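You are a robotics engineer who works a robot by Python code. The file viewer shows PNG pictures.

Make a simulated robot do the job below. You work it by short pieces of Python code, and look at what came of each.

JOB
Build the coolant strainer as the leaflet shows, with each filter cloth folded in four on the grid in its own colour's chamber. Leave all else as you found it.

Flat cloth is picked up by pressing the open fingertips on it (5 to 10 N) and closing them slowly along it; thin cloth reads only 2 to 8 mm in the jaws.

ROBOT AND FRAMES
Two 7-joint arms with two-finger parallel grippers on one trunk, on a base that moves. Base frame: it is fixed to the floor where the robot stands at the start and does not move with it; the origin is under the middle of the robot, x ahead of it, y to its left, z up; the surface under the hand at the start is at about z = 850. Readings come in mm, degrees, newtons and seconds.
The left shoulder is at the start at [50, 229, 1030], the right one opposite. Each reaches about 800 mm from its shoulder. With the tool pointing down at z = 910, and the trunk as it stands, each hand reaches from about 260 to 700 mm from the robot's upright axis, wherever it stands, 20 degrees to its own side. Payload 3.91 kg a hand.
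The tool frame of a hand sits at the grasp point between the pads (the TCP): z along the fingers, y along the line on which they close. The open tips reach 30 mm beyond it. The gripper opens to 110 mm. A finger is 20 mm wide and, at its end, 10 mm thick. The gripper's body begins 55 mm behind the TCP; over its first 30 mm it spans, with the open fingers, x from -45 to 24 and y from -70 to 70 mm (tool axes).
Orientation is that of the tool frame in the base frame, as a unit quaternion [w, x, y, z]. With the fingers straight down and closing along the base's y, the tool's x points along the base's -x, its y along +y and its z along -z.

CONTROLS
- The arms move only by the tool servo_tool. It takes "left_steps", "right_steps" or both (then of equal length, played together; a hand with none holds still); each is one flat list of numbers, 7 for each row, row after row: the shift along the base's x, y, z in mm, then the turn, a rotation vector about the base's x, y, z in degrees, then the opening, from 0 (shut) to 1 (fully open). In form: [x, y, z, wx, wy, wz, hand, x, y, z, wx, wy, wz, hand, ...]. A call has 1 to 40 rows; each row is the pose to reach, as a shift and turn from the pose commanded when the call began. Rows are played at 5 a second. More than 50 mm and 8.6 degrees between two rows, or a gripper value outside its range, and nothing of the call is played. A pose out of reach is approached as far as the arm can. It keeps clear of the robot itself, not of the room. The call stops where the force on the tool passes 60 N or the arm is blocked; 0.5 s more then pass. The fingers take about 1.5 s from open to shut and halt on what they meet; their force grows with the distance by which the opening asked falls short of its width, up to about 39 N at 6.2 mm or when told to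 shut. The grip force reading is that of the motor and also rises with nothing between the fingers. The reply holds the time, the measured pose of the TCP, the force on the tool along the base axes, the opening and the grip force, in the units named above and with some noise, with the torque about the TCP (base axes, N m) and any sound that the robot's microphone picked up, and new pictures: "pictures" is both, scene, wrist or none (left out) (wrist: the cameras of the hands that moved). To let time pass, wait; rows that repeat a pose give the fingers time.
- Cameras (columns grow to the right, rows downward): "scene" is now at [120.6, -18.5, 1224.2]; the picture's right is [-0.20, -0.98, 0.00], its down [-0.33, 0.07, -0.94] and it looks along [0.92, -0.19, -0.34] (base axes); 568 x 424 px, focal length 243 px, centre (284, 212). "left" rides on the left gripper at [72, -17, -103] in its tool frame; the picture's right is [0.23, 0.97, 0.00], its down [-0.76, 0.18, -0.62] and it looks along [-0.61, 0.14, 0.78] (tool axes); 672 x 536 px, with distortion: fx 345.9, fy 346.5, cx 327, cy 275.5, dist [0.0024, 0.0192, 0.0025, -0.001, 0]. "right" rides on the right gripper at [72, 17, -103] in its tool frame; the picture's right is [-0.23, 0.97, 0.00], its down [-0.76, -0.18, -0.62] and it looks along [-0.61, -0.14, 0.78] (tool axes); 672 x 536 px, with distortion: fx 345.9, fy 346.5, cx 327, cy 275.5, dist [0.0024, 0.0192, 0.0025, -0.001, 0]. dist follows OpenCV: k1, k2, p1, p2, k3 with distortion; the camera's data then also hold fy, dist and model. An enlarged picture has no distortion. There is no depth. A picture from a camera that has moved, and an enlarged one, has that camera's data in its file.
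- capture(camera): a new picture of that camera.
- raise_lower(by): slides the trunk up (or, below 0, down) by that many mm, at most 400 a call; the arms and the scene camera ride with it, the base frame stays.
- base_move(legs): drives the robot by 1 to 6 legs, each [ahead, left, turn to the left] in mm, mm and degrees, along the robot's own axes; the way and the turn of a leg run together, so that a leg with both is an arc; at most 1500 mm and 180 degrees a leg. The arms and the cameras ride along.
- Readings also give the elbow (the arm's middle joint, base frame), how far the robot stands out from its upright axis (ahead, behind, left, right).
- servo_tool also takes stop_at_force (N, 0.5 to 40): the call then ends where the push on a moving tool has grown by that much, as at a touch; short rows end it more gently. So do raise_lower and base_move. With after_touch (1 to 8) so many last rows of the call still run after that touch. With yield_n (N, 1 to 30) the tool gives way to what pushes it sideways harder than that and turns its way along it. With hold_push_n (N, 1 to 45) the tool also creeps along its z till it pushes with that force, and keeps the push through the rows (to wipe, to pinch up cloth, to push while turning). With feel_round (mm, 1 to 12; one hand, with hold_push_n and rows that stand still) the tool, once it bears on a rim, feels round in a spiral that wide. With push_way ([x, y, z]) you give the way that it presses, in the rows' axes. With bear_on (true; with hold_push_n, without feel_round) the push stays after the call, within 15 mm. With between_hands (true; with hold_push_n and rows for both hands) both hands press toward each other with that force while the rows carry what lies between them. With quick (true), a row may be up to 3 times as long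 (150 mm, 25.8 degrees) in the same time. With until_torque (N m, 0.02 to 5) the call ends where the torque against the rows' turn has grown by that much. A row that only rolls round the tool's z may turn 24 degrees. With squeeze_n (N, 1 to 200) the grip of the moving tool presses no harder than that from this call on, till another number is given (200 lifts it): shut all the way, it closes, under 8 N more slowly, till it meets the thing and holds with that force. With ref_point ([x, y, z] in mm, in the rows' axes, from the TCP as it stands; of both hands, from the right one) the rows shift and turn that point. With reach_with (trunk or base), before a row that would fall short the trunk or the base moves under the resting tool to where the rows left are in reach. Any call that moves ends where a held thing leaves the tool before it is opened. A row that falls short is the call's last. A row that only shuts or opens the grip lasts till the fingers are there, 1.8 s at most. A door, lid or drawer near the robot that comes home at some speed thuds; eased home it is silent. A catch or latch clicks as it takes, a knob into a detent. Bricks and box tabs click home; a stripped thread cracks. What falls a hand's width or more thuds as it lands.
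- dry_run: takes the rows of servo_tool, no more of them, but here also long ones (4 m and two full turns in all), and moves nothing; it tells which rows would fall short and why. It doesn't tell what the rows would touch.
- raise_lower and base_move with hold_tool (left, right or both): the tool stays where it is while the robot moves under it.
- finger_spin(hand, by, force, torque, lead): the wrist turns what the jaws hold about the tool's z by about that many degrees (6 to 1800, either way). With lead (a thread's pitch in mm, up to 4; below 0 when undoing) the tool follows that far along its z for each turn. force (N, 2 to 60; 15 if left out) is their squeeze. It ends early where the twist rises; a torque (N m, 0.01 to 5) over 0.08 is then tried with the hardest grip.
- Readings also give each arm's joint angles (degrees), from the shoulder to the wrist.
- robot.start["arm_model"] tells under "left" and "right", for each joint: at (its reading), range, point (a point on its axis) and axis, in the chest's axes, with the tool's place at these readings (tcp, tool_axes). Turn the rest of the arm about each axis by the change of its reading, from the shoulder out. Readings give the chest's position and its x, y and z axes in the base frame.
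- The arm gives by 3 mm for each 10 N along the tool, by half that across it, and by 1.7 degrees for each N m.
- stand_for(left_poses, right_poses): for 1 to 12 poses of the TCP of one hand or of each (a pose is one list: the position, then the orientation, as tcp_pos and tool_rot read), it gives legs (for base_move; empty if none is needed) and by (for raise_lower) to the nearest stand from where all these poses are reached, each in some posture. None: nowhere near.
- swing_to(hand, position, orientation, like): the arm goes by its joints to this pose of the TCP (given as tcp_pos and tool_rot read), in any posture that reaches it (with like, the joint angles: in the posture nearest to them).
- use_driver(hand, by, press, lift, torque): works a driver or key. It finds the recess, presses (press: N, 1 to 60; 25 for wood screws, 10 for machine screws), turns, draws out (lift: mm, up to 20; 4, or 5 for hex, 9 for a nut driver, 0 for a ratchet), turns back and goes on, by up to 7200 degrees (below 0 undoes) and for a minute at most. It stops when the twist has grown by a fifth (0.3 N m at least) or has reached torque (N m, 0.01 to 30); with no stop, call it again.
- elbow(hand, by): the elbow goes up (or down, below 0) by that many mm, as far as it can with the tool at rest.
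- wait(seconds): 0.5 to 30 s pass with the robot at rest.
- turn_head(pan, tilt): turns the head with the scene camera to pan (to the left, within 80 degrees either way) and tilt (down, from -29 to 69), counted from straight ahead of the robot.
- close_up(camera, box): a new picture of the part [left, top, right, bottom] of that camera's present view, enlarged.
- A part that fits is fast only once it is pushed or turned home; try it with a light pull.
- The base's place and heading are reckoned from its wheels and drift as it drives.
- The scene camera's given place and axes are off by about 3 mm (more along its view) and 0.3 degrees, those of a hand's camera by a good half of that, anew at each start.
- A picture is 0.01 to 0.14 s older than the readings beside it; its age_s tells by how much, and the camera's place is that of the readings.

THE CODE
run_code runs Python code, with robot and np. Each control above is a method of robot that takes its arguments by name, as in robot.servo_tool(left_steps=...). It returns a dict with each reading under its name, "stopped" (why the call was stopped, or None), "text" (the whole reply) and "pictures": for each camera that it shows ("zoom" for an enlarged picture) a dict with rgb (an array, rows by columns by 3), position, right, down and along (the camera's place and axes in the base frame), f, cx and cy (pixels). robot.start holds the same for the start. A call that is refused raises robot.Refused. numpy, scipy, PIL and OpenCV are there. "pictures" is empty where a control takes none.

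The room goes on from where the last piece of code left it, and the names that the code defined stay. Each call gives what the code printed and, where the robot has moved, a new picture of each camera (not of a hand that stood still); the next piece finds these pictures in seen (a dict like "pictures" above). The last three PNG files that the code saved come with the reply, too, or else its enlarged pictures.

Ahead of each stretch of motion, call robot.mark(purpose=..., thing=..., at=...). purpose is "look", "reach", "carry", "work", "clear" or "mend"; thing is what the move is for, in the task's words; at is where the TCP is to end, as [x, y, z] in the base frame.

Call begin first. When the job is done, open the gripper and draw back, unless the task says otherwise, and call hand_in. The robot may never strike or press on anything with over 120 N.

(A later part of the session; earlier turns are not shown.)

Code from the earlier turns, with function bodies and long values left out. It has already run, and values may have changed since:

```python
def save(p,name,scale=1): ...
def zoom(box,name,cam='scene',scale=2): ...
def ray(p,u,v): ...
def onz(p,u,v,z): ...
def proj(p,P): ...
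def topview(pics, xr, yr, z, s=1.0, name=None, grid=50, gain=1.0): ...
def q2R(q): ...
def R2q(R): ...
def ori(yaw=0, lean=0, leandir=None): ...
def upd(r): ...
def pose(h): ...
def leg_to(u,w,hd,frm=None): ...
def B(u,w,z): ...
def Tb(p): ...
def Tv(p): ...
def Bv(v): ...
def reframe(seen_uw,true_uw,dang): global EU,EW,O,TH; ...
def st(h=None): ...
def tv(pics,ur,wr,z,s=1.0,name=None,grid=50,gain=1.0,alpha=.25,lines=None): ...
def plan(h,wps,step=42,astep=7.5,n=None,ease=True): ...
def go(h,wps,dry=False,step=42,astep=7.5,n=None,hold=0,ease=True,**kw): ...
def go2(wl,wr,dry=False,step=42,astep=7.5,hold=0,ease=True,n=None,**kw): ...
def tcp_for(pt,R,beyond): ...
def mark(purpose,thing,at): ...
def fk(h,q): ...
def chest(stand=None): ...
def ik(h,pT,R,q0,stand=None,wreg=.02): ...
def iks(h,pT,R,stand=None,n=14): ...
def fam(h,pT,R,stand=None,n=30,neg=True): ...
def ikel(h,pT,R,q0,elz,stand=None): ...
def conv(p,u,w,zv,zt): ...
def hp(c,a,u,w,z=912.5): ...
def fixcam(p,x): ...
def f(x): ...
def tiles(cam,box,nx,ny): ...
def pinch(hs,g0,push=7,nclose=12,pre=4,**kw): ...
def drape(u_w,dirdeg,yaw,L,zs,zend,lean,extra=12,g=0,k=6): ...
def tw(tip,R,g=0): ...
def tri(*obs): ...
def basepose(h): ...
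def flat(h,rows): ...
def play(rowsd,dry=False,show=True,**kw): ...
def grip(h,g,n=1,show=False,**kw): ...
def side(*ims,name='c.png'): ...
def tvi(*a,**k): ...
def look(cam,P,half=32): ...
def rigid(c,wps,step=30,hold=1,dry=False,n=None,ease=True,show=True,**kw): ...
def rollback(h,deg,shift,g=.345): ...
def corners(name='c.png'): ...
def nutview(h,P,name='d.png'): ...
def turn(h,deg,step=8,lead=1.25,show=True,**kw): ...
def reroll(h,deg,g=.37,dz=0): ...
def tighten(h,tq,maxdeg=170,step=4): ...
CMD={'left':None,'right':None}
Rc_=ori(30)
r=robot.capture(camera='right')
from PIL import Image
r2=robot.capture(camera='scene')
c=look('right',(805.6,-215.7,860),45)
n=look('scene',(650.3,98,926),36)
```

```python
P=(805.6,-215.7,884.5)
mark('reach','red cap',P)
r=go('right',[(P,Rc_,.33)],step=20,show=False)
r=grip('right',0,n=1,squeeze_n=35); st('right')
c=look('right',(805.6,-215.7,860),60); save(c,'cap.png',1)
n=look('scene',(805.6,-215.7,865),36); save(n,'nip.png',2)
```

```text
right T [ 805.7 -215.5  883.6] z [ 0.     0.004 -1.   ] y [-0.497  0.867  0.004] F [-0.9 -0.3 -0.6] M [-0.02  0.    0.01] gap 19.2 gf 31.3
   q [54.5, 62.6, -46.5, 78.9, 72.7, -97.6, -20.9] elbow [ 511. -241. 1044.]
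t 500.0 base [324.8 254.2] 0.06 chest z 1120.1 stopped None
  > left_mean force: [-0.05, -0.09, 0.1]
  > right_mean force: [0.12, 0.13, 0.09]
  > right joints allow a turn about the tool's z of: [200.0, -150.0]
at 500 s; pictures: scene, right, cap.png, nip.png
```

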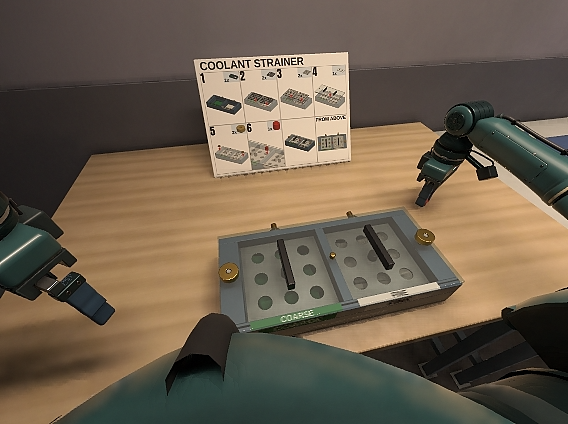

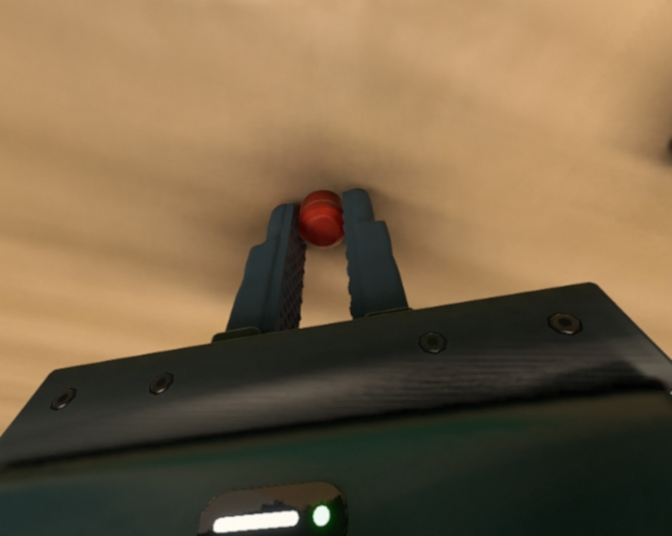

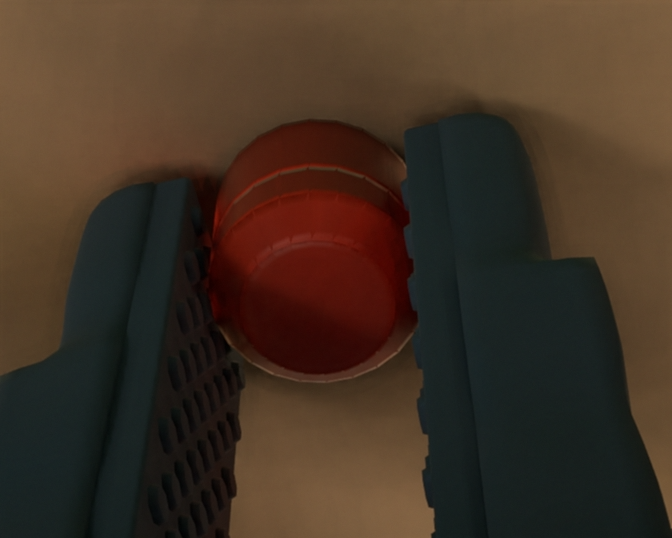

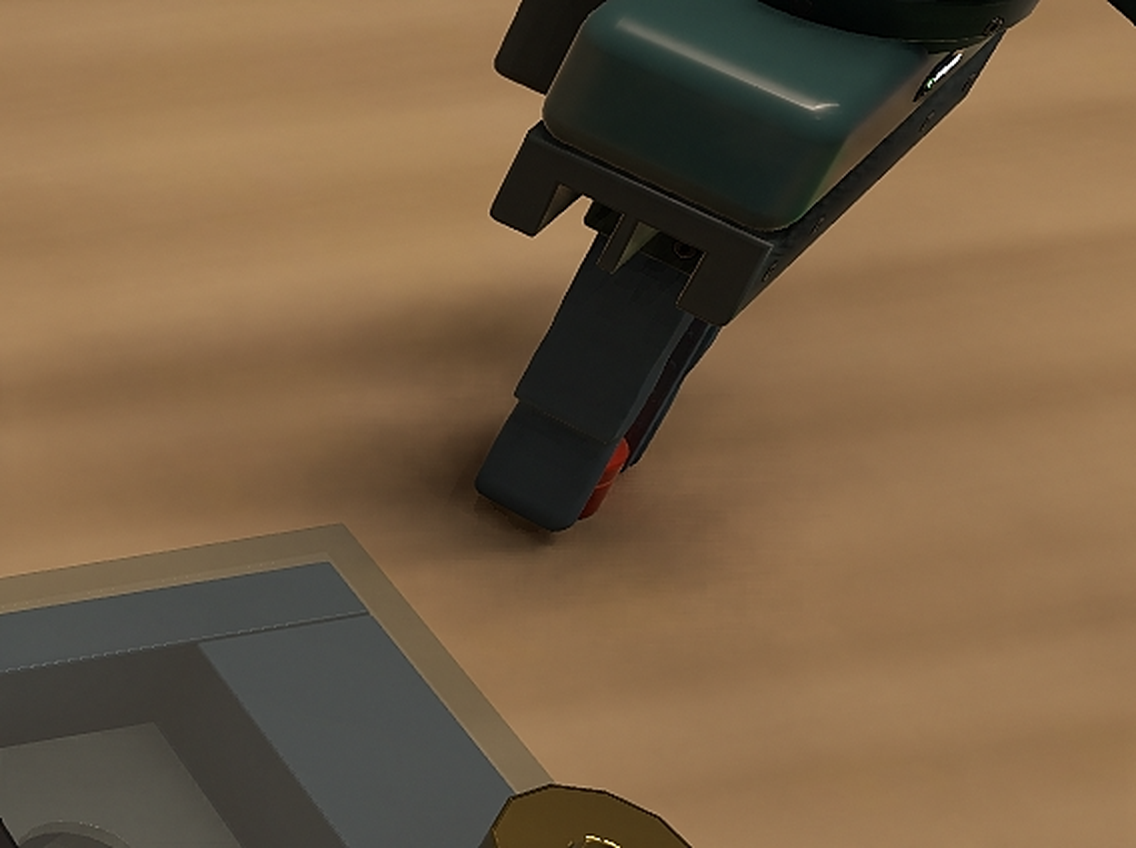

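```python
capin=c; capin_pose=pose('right')
Rn_=ori(55)
H=(650.3,98,1000)
wp=[((803,-210,945),Rc_,0),((775,-150,1005),ori(36),0),((690,20,1015),ori(50),0),(H,Rn_,0)]
d=go('right',wp,dry=True); print(d if isinstance(d,str) else (d or {}).get('text','')[:400])
```

```text
DRY every row is in reach
every row is in reach
at 500 s; pictures: scene
```

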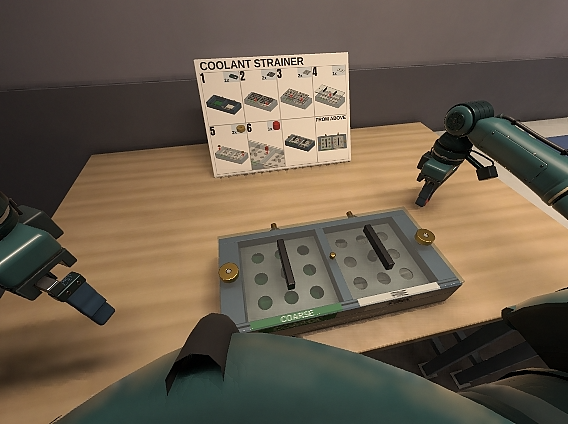

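```python
mark('carry','red cap',(650.3,98,956))
r=go('right',wp)
h1=look('right',(650.3,98,940),75); save(h1,'cap.png',1)
n=look('scene',(650.3,98,950),40); save(n,'nip.png',2)
```

```text
right T [ 649.3   97.  1001.3] z [-0.001  0.002 -1.   ] y [-0.818  0.575  0.002] F [-0.1 -0.4 -0.1] M [ 0.03  0.   -0.02] gap 19.2 gf 31.2
   q [88.4, 47.6, -73.0, 130.3, 99.8, -102.7, 28.5] elbow [ 595. -191. 1123.]
t 502.9 base [324.8 254.2] 0.06 chest z 1120.6 stopped None
  > right joints allow a turn about the tool's z of: [140.0, -200.0]
at 503 s; pictures: scene, right, cap.png, nip.png
```

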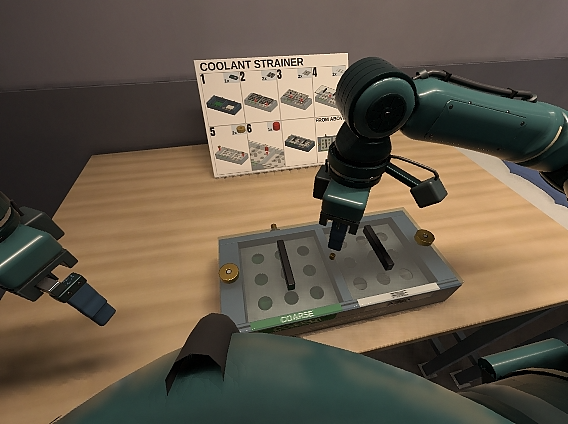

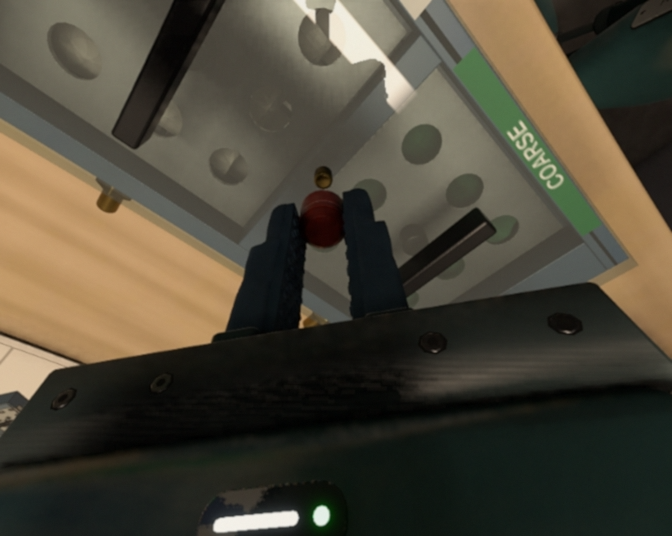

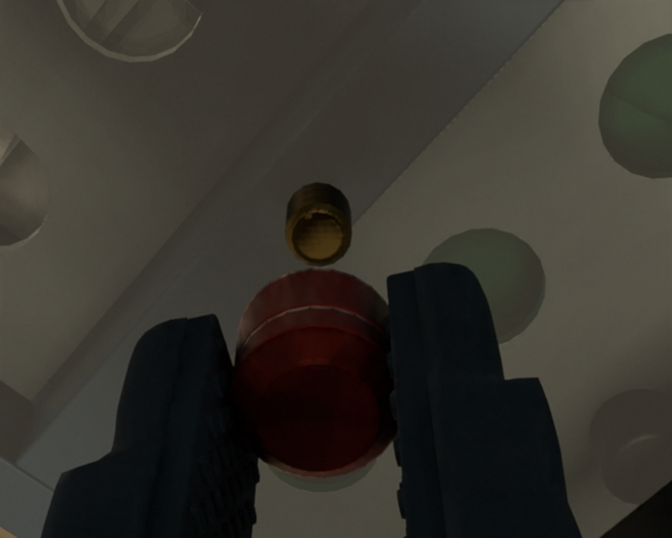

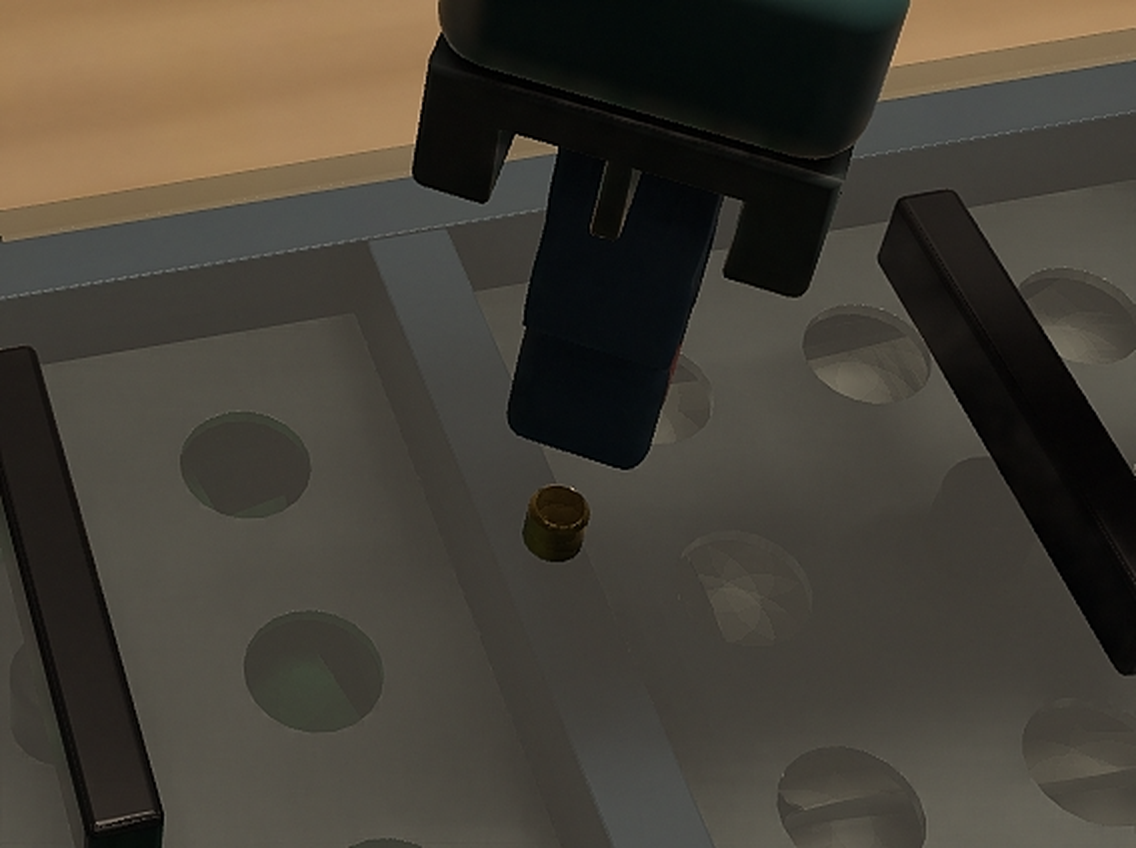

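```python
h2=look('right',(650.3,98,945),48)
p,R=pose('right'); T=Tb(p); zf=T[2]-33.6
a=tvi([h2],(630,670),(78,118),zf,s=14,grid=5,gain=2.0,alpha=.2)
b=tvi([h2],(630,670),(78,118),922,s=14,grid=5,gain=2.0,alpha=.2)
side(a,b,name='c.png')
im=np.clip(255*(h2['rgb']/255.)**.5,0,255).astype(np.uint8); Image.fromarray(im).resize((1344,1076),Image.BICUBIC).save('cap.png')
print(T,zf,h2['rgb'].shape)
```

```text
[ 649.26892958   96.95680769 1001.3       ] 967.6999999999999 (538, 672, 3)
at 503 s; pictures: c.png, cap.png
```

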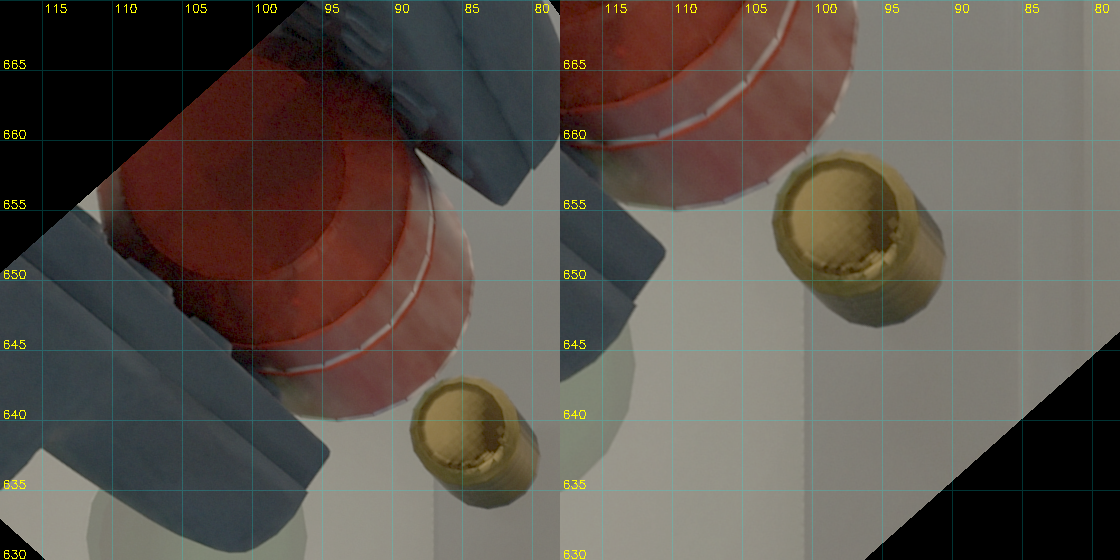

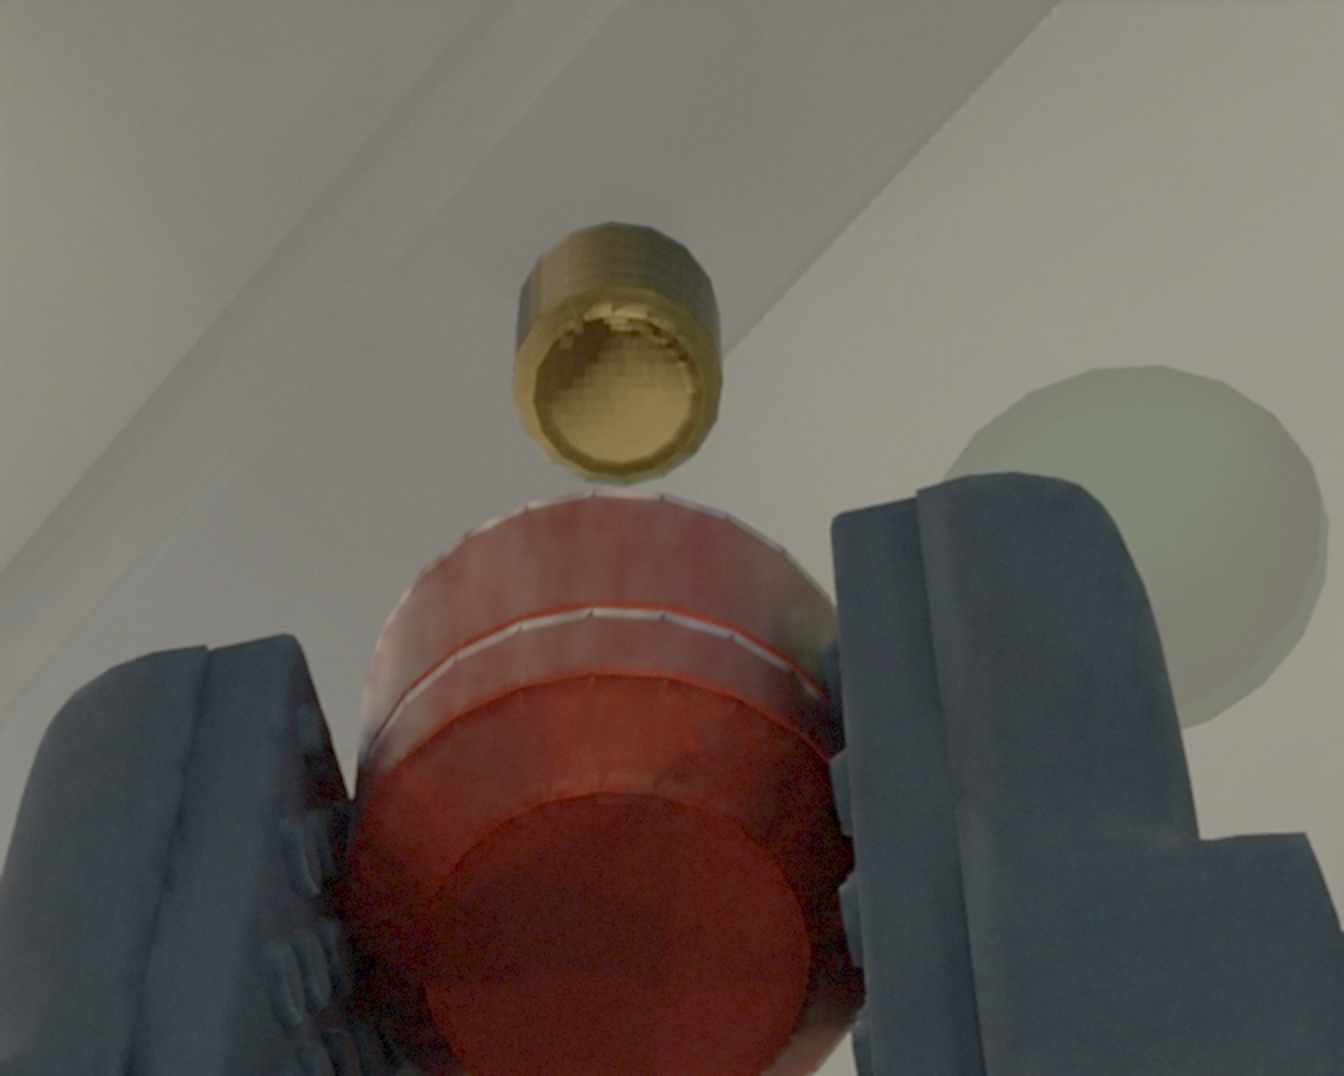

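```python
r=go('right',[((650.8,98.6,968),Rn_,0)],step=16,hold=1)
h3=look('right',(650.3,98,940),55); save(h3,'cap.png',1)
n=look('scene',(650.3,98,935),36); save(n,'nip.png',2)
```

```text
right T [652.5  98.4 968.2] z [-0.001  0.002 -1.   ] y [-0.818  0.575  0.002] F [ 0.1  0.1 -0.1] M [ 0.02 -0.02  0.  ] gap 19.2 gf 31.4
   q [84.3, 48.0, -75.8, 131.0, 93.8, -99.9, 27.7] elbow [ 598. -192. 1101.]
t 504.1 base [324.8 254.2] 0.06 chest z 1120.6 stopped None
  > right joints allow a turn about the tool's z of: [140.0, -200.0]
at 504 s; pictures: scene, right, cap.png, nip.png
```

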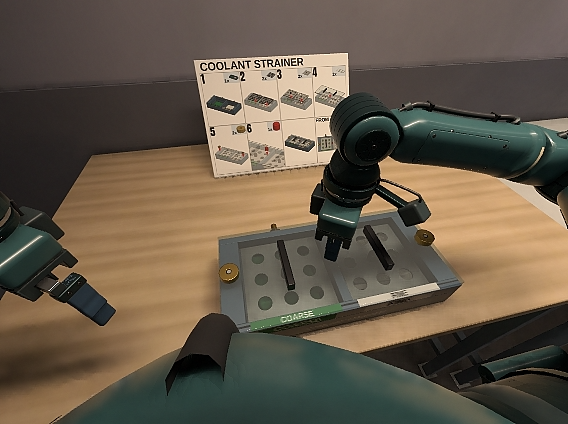

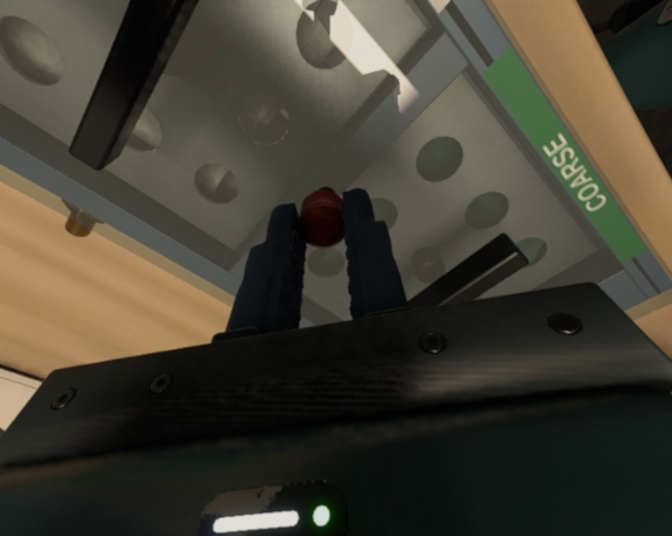

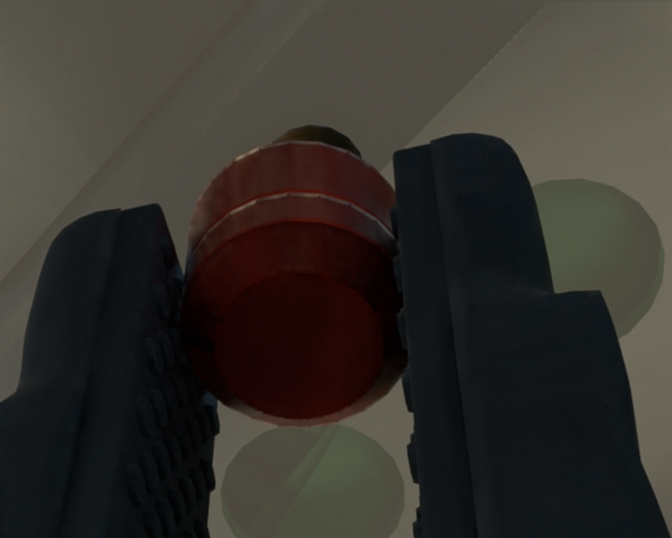

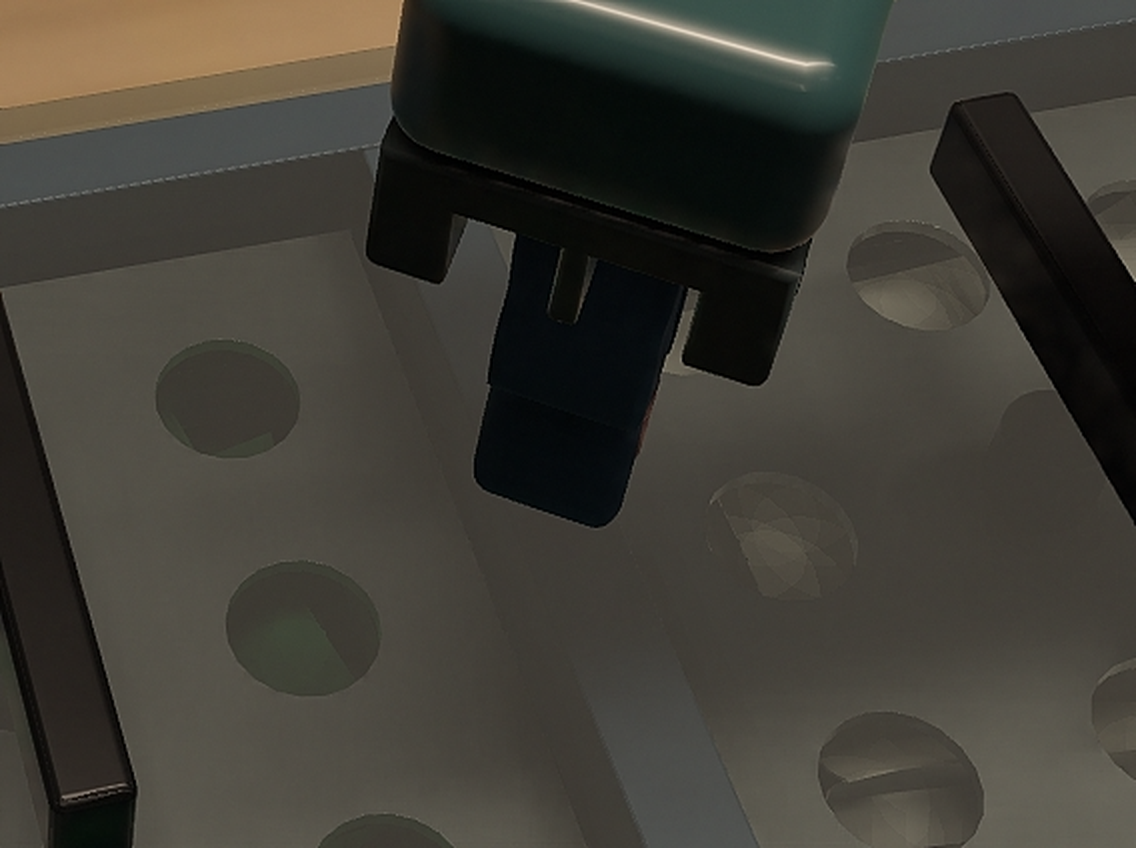

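```python
p,R=pose('right'); T=Tb(p); zf=T[2]-33.6
a=tvi([h3],(630,670),(78,118),zf,s=14,grid=5,gain=2.0,alpha=.2)
b=tvi([h3],(630,670),(78,118),922,s=14,grid=5,gain=2.0,alpha=.2)
side(a,b,name='c.png')
print(T,zf, CMD['right'] and Tb(CMD['right'][0]))
```

```text
[652.45627946  98.43356114 968.2       ] 934.6 [650.95692447  99.1082644  967.425     ]
at 504 s; pictures: c.png
```

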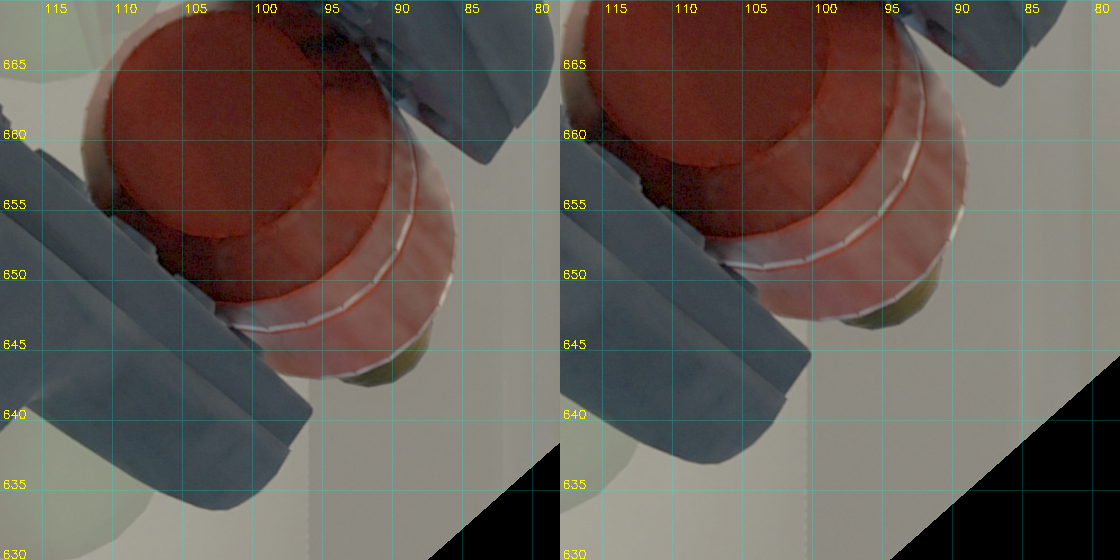

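```python
mark('work','red cap',(651,98.8,955.6))
rows=[]
for dz in (-1.5,-3.5,-5.5,-7.5,-9.5,-11.5,-13):
    rows+= list(map(float,Bv(np.array([-1.4,.4,dz]))))+[0,0,0,0]
r=upd(robot.servo_tool(right_steps=rows,stop_at_force=6)); CMD['right']=None; st('right')
h4=look('right',(650.3,98,930),55); save(h4,'cap.png',1)
```

```text
right T [651.6  97.  958.1] z [ 0.  0. -1.] y [-0.818  0.575  0.   ] F [-0.4  0.4  1.3] M [ 0.04 -0.01 -0.02] gap 19.2 gf 31.5
   q [83.0, 48.2, -76.6, 131.5, 92.0, -99.1, 27.8] elbow [ 595. -194. 1098.]
t 506.3 base [324.8 254.2] 0.06 chest z 1120.5 stopped stopped in row 7 (right hand): the force on the tool changed by as much as was asked; the commanded pose now lies on the row's line, as far along as the tool got
  > right joints allow a turn about the tool's z of: [140.0, -200.0]
  > stopped in row 7 (right hand): the force on the tool changed by as much as was asked; the commanded pose now lies on the row's line, as far along as the tool got
at 506 s; pictures: scene, right, cap.png
```

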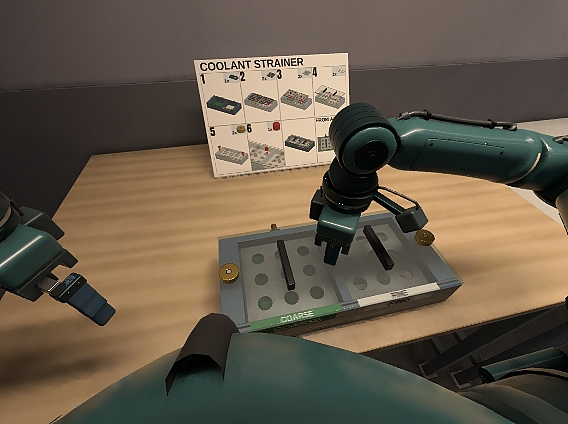

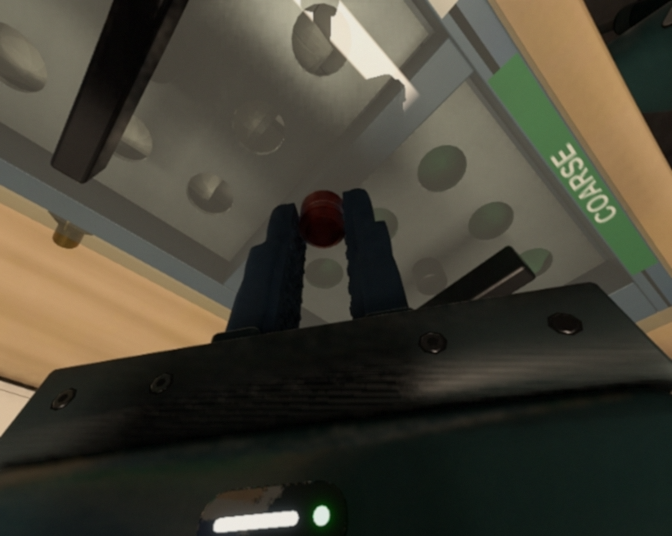

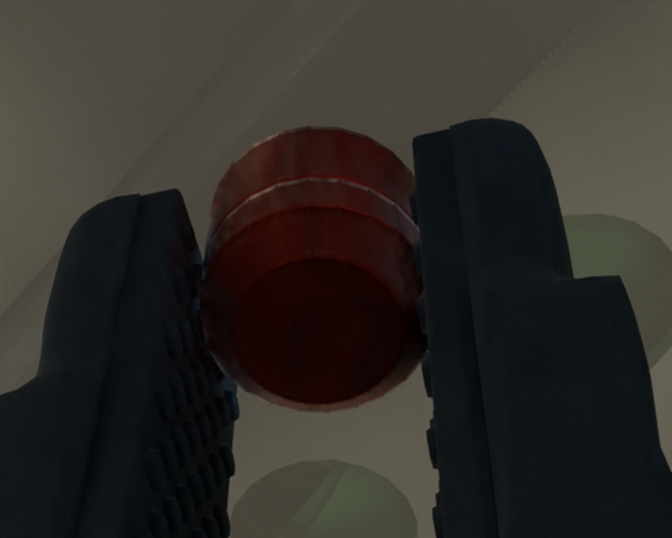

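```python
mark('work','red cap',(651.3,97.5,955.6))
r=upd(robot.servo_tool(right_steps=[0,0,0,0,0,0,0]*7,hold_push_n=25)); CMD['right']=None; st('right')
h5=look('right',(650.3,98,930),55); save(h5,'cap.png',1)
```

```text
right T [650.5  98.7 951.9] z [ 0.007 -0.002 -1.   ] y [-0.82   0.572 -0.007] F [-1.2 -2.  21.5] M [-0.05  0.06  0.04] gap 19.2 gf 31.5
   q [82.3, 48.2, -77.1, 131.7, 90.7, -98.8, 27.8] elbow [ 592. -195. 1097.]
t 508.1 base [324.8 254.3] 0.06 chest z 1122.5 stopped None
  > left_mean force: [0.12, -0.03, 0.02]
  > right_mean force: [-2.39, -2.7, 18.6]
  > right joints allow a turn about the tool's z of: [140.0, -200.0]
  > heard: snap
at 508 s; pictures: scene, right, cap.png
```

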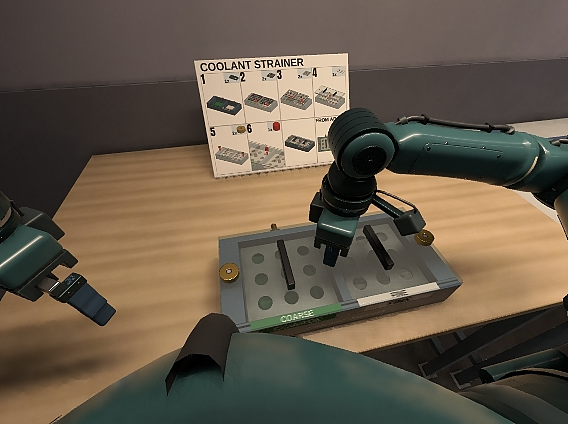

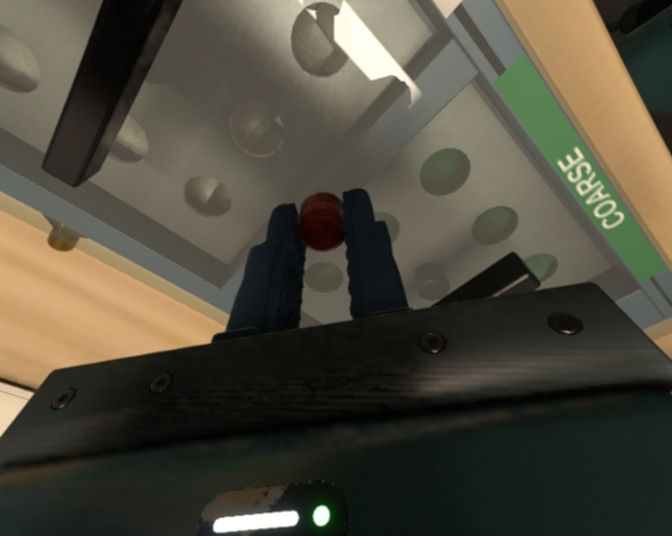

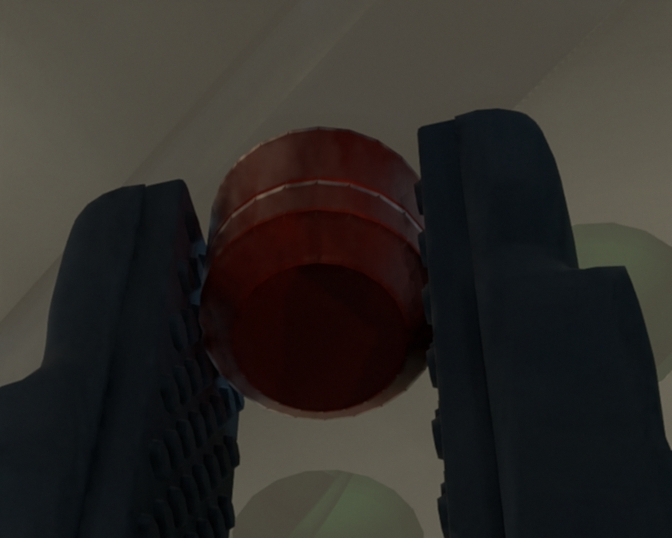

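```python
mark('work','red cap',(650.5,98.5,953))
rows=[]
for dz in (3,5.5,7,7.5,7.5,7.5):
    rows+= [0,0,dz,0,0,0,0]
r=upd(robot.servo_tool(right_steps=rows)); CMD['right']=None; st('right')
h6=look('right',(650.3,98,930),55); save(h6,'cap.png',1)
```

```text
right T [650.6  98.7 951.8] z [ 0.001 -0.004 -1.   ] y [-0.82   0.572 -0.003] F [-0.2 -3.5  2.3] M [-0.15 -0.12  0.04] gap 19.1 gf 31.2
   q [82.4, 47.9, -77.1, 131.6, 90.9, -99.1, 28.0] elbow [ 594. -194. 1094.]
t 509.3 base [324.8 254.2] 0.06 chest z 1120.8 stopped None
  > left_mean force: [-0.37, 0.06, 0.02]
  > right_mean force: [-1.55, -2.76, 2.88]
  > right joints allow a turn about the tool's z of: [140.0, -200.0]
at 509 s; pictures: scene, cap.png
```

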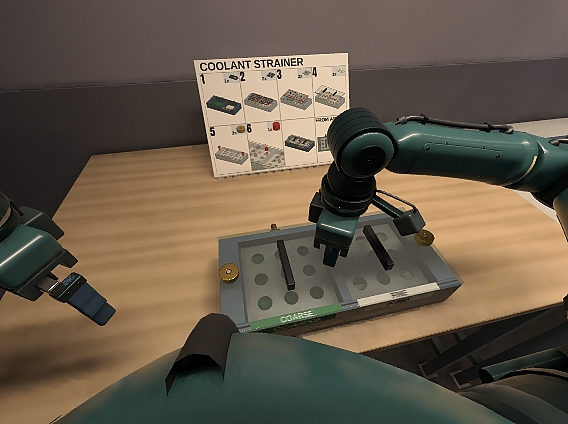

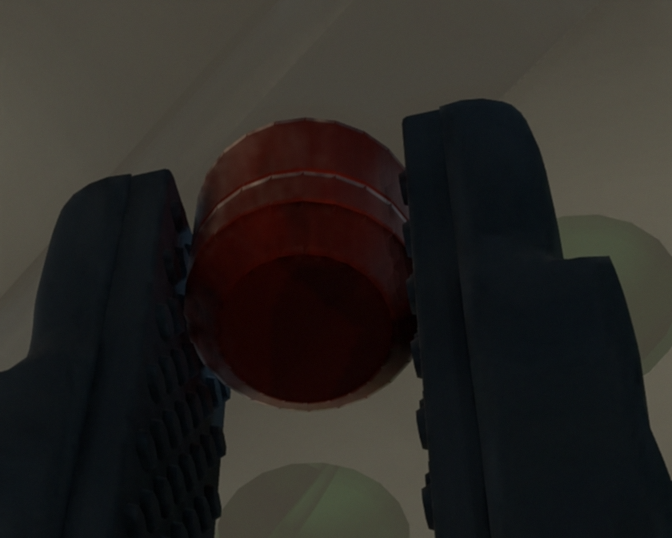

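```python
rows=[]
for dz in (1.5,2.6,2.6,2.6):
    rows+= [0,0,dz,0,0,0,0]
r=upd(robot.servo_tool(right_steps=rows)); CMD['right']=None; st('right')
h7=look('right',(650.3,98,930),55); save(h7,'cap.png',1)
```

```text
right T [650.6  98.7 951.8] z [ 0.002 -0.003 -1.   ] y [-0.82   0.572 -0.004] F [-0.7  0.7 -5. ] M [-0.07 -0.1   0.07] gap 19.1 gf 30.3
   q [82.4, 48.1, -77.0, 131.7, 90.9, -99.0, 27.9] elbow [ 594. -194. 1094.]
t 510.2 base [324.8 254.3] 0.06 chest z 1120.8 stopped None
  > left_mean force: [0.33, 0.18, -0.17]
  > right_mean force: [-0.29, 0.25, -3.26]
  > right joints allow a turn about the tool's z of: [140.0, -200.0]
at 510 s; pictures: scene, cap.png
```

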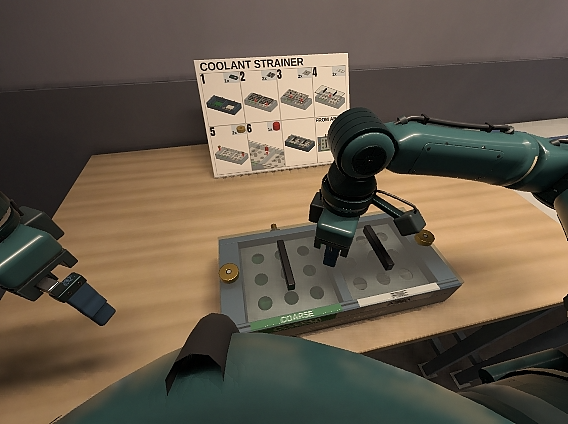

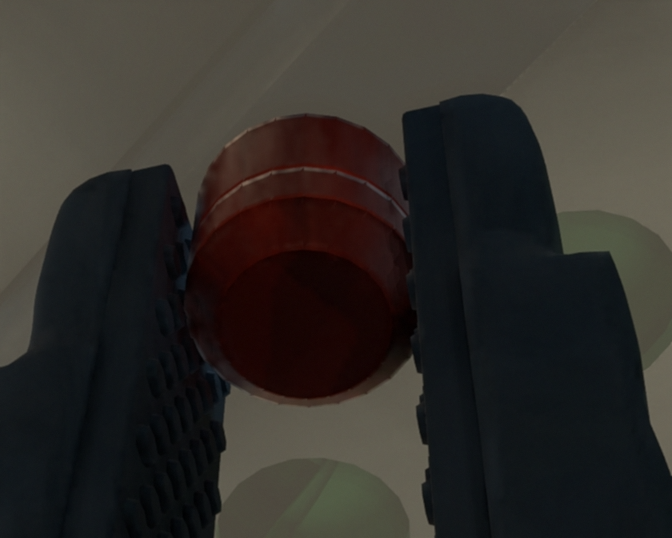

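```python
E=(720,-240,1040)
mark('clear','red cap',E)
r=grip('right',.38,n=1)
wp=[((650.6,98.7,1000),Rn_,.42),((675,10,1040),ori(48),.6),(E,ori(25),.8)]
d=go('right',wp,dry=True)
if 'every row' in d['text']:
    r=go('right',wp)
z=zoom([205,200,480,340],'all.png',scale=2)
n=look('scene',(650.3,98,926),36); save(n,'nip.png',2)
```

```text
DRY every row is in reach
right T [ 720.4 -240.5 1043.2] z [-0.004  0.009 -1.   ] y [-0.421  0.907  0.01 ] F [-0.7  0.5  0.2] M [-0.02 -0.02 -0.02] gap 87.6 gf 0.1
   q [88.2, 80.8, -68.1, 92.4, 91.0, -110.3, -13.3] elbow [ 441. -278. 1129.]
t 514.3 base [324.8 254.2] 0.06 chest z 1124.3 stopped None
  > right joints allow a turn about the tool's z of: [180.0, -150.0]
at 514 s; pictures: scene, right, all.png, nip.png
```

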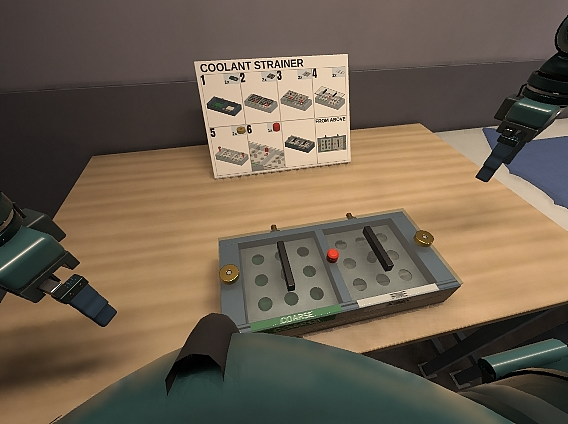

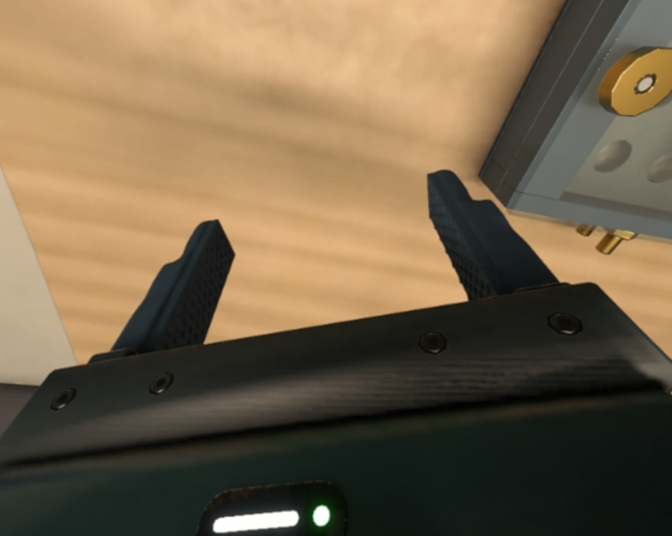

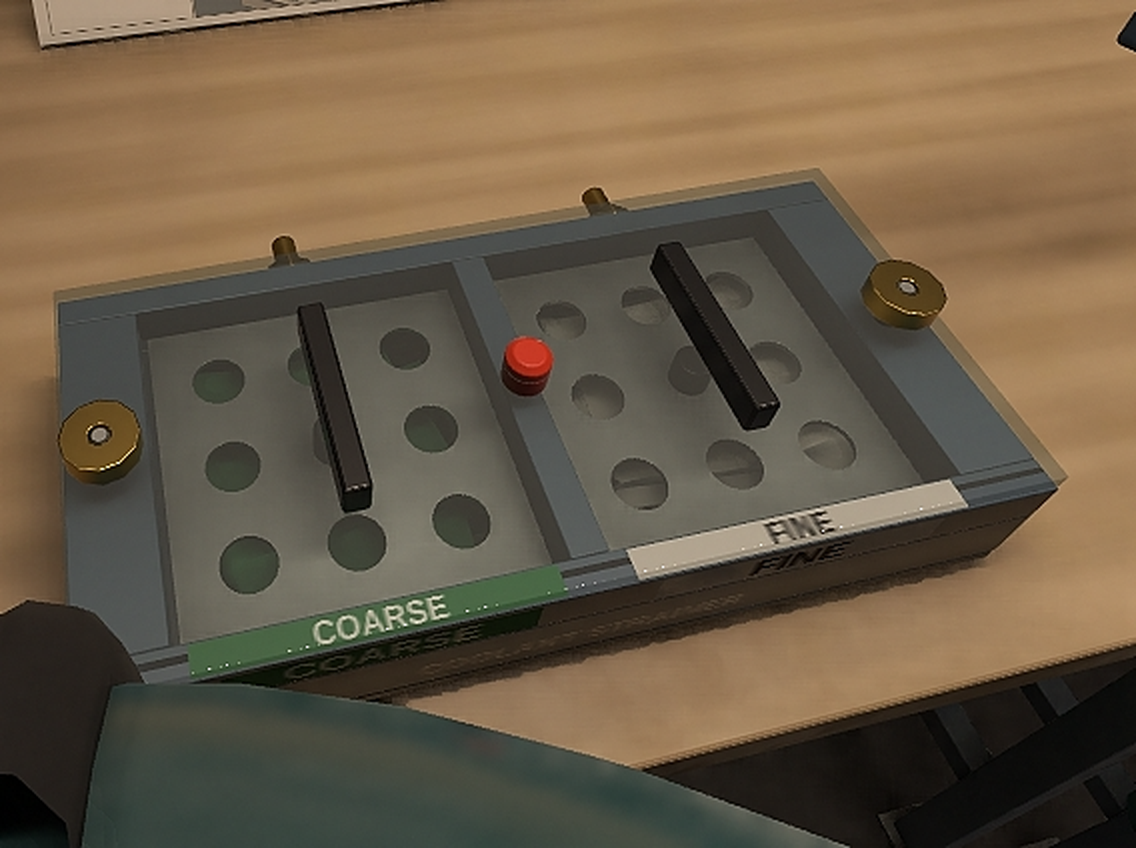

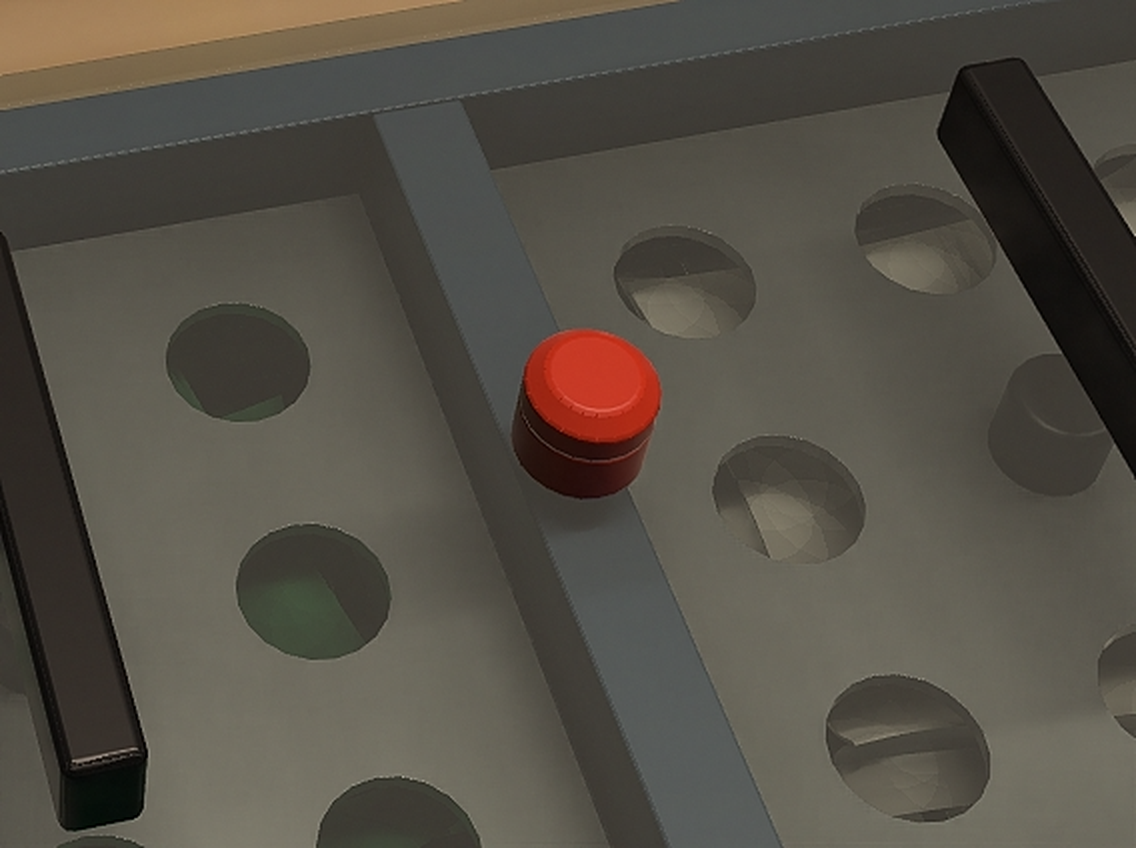

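```python
a=tvi([n],(630,680),(73,123),922,s=11,grid=5,gain=1.6,alpha=.2)
b=tvi([n],(630,680),(73,123),939,s=11,grid=5,gain=1.6,alpha=.2)
side(a,b,name='capchk.png')
try:
    corners()
except Exception as e: print(e)
t=tiles('scene',[205,195,480,345],3,2)
tv(t,(520,790),(-130,330),905,s=2.4,name='top.png',gain=1.5,alpha=.1)
st()
```

```text
left T [ 619.7  467.4 1011. ] z [ 0.002 -0.004 -1.   ] y [ 0.501  0.865 -0.003] F [0.2 0.7 0.6] M [-0.04 -0.03  0.02] gap 109.8 gf 0.0
   q [88.4, 62.3, -69.3, 138.3, 104.2, -103.1, 47.6] elbow [ 537.  750. 1127.]
right T [ 720.4 -240.5 1043.2] z [-0.004  0.009 -1.   ] y [-0.421  0.907  0.01 ] F [-0.7  0.5  0.2] M [-0.02 -0.02 -0.02] gap 87.6 gf 0.1
   q [88.2, 80.8, -68.1, 92.4, 91.0, -110.3, -13.3] elbow [ 441. -278. 1129.]
t 514.3 base [324.8 254.2] 0.06 chest z 1124.3 stopped None
  > right joints allow a turn about the tool's z of: [180.0, -150.0]
at 514 s; pictures: capchk.png, c.png, top.png
```

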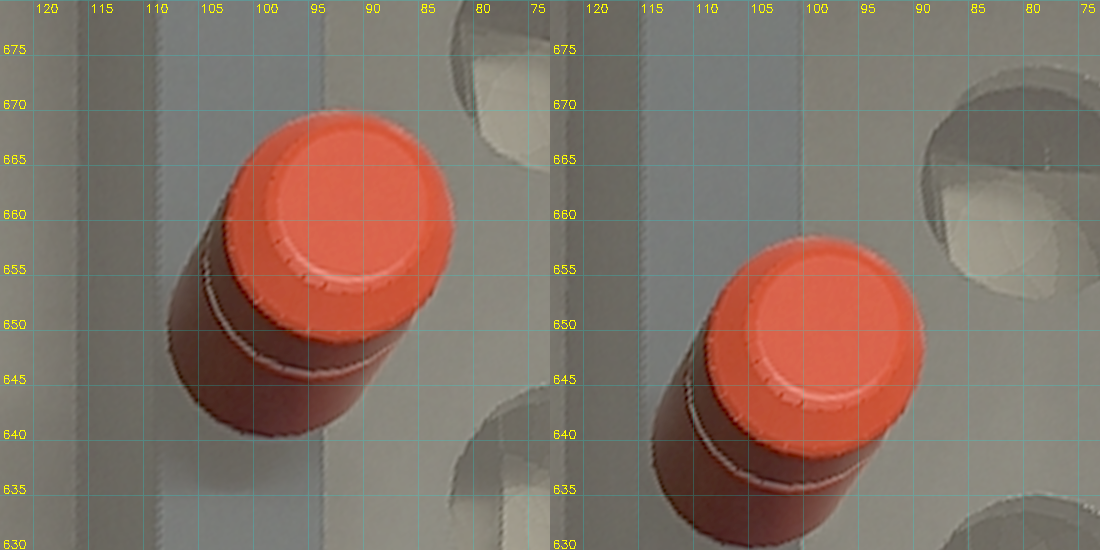

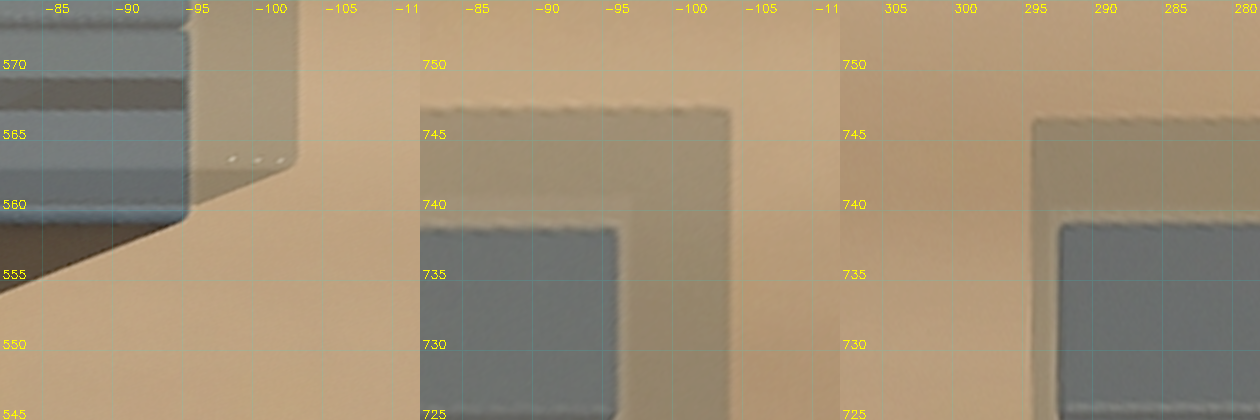

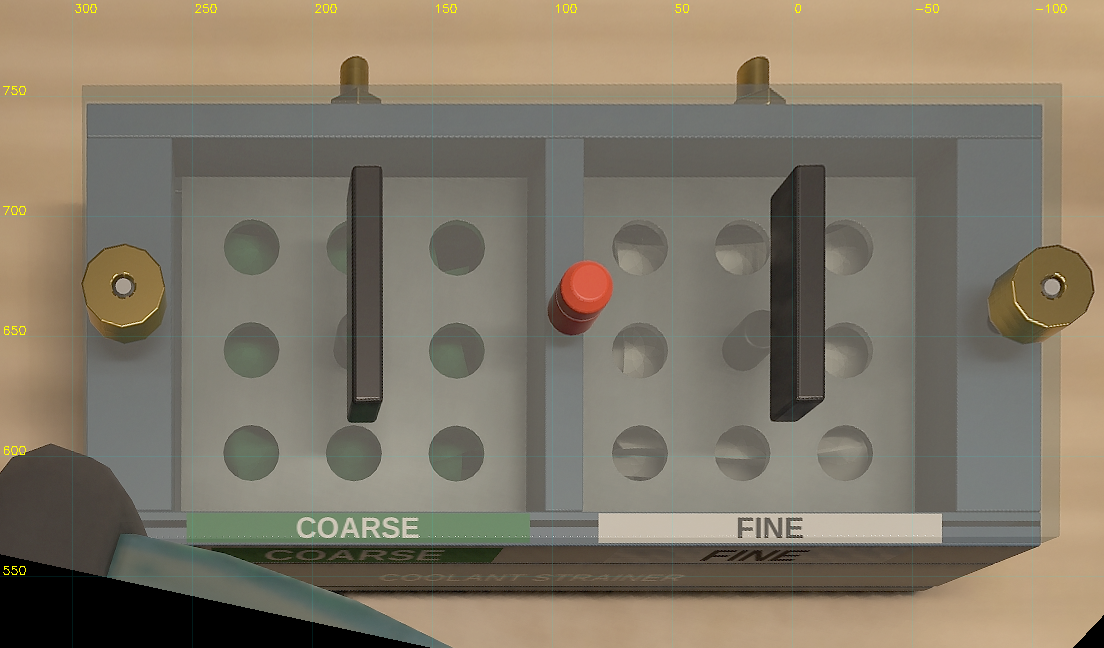

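Request:
hand_in()

```text
Handed in.
```

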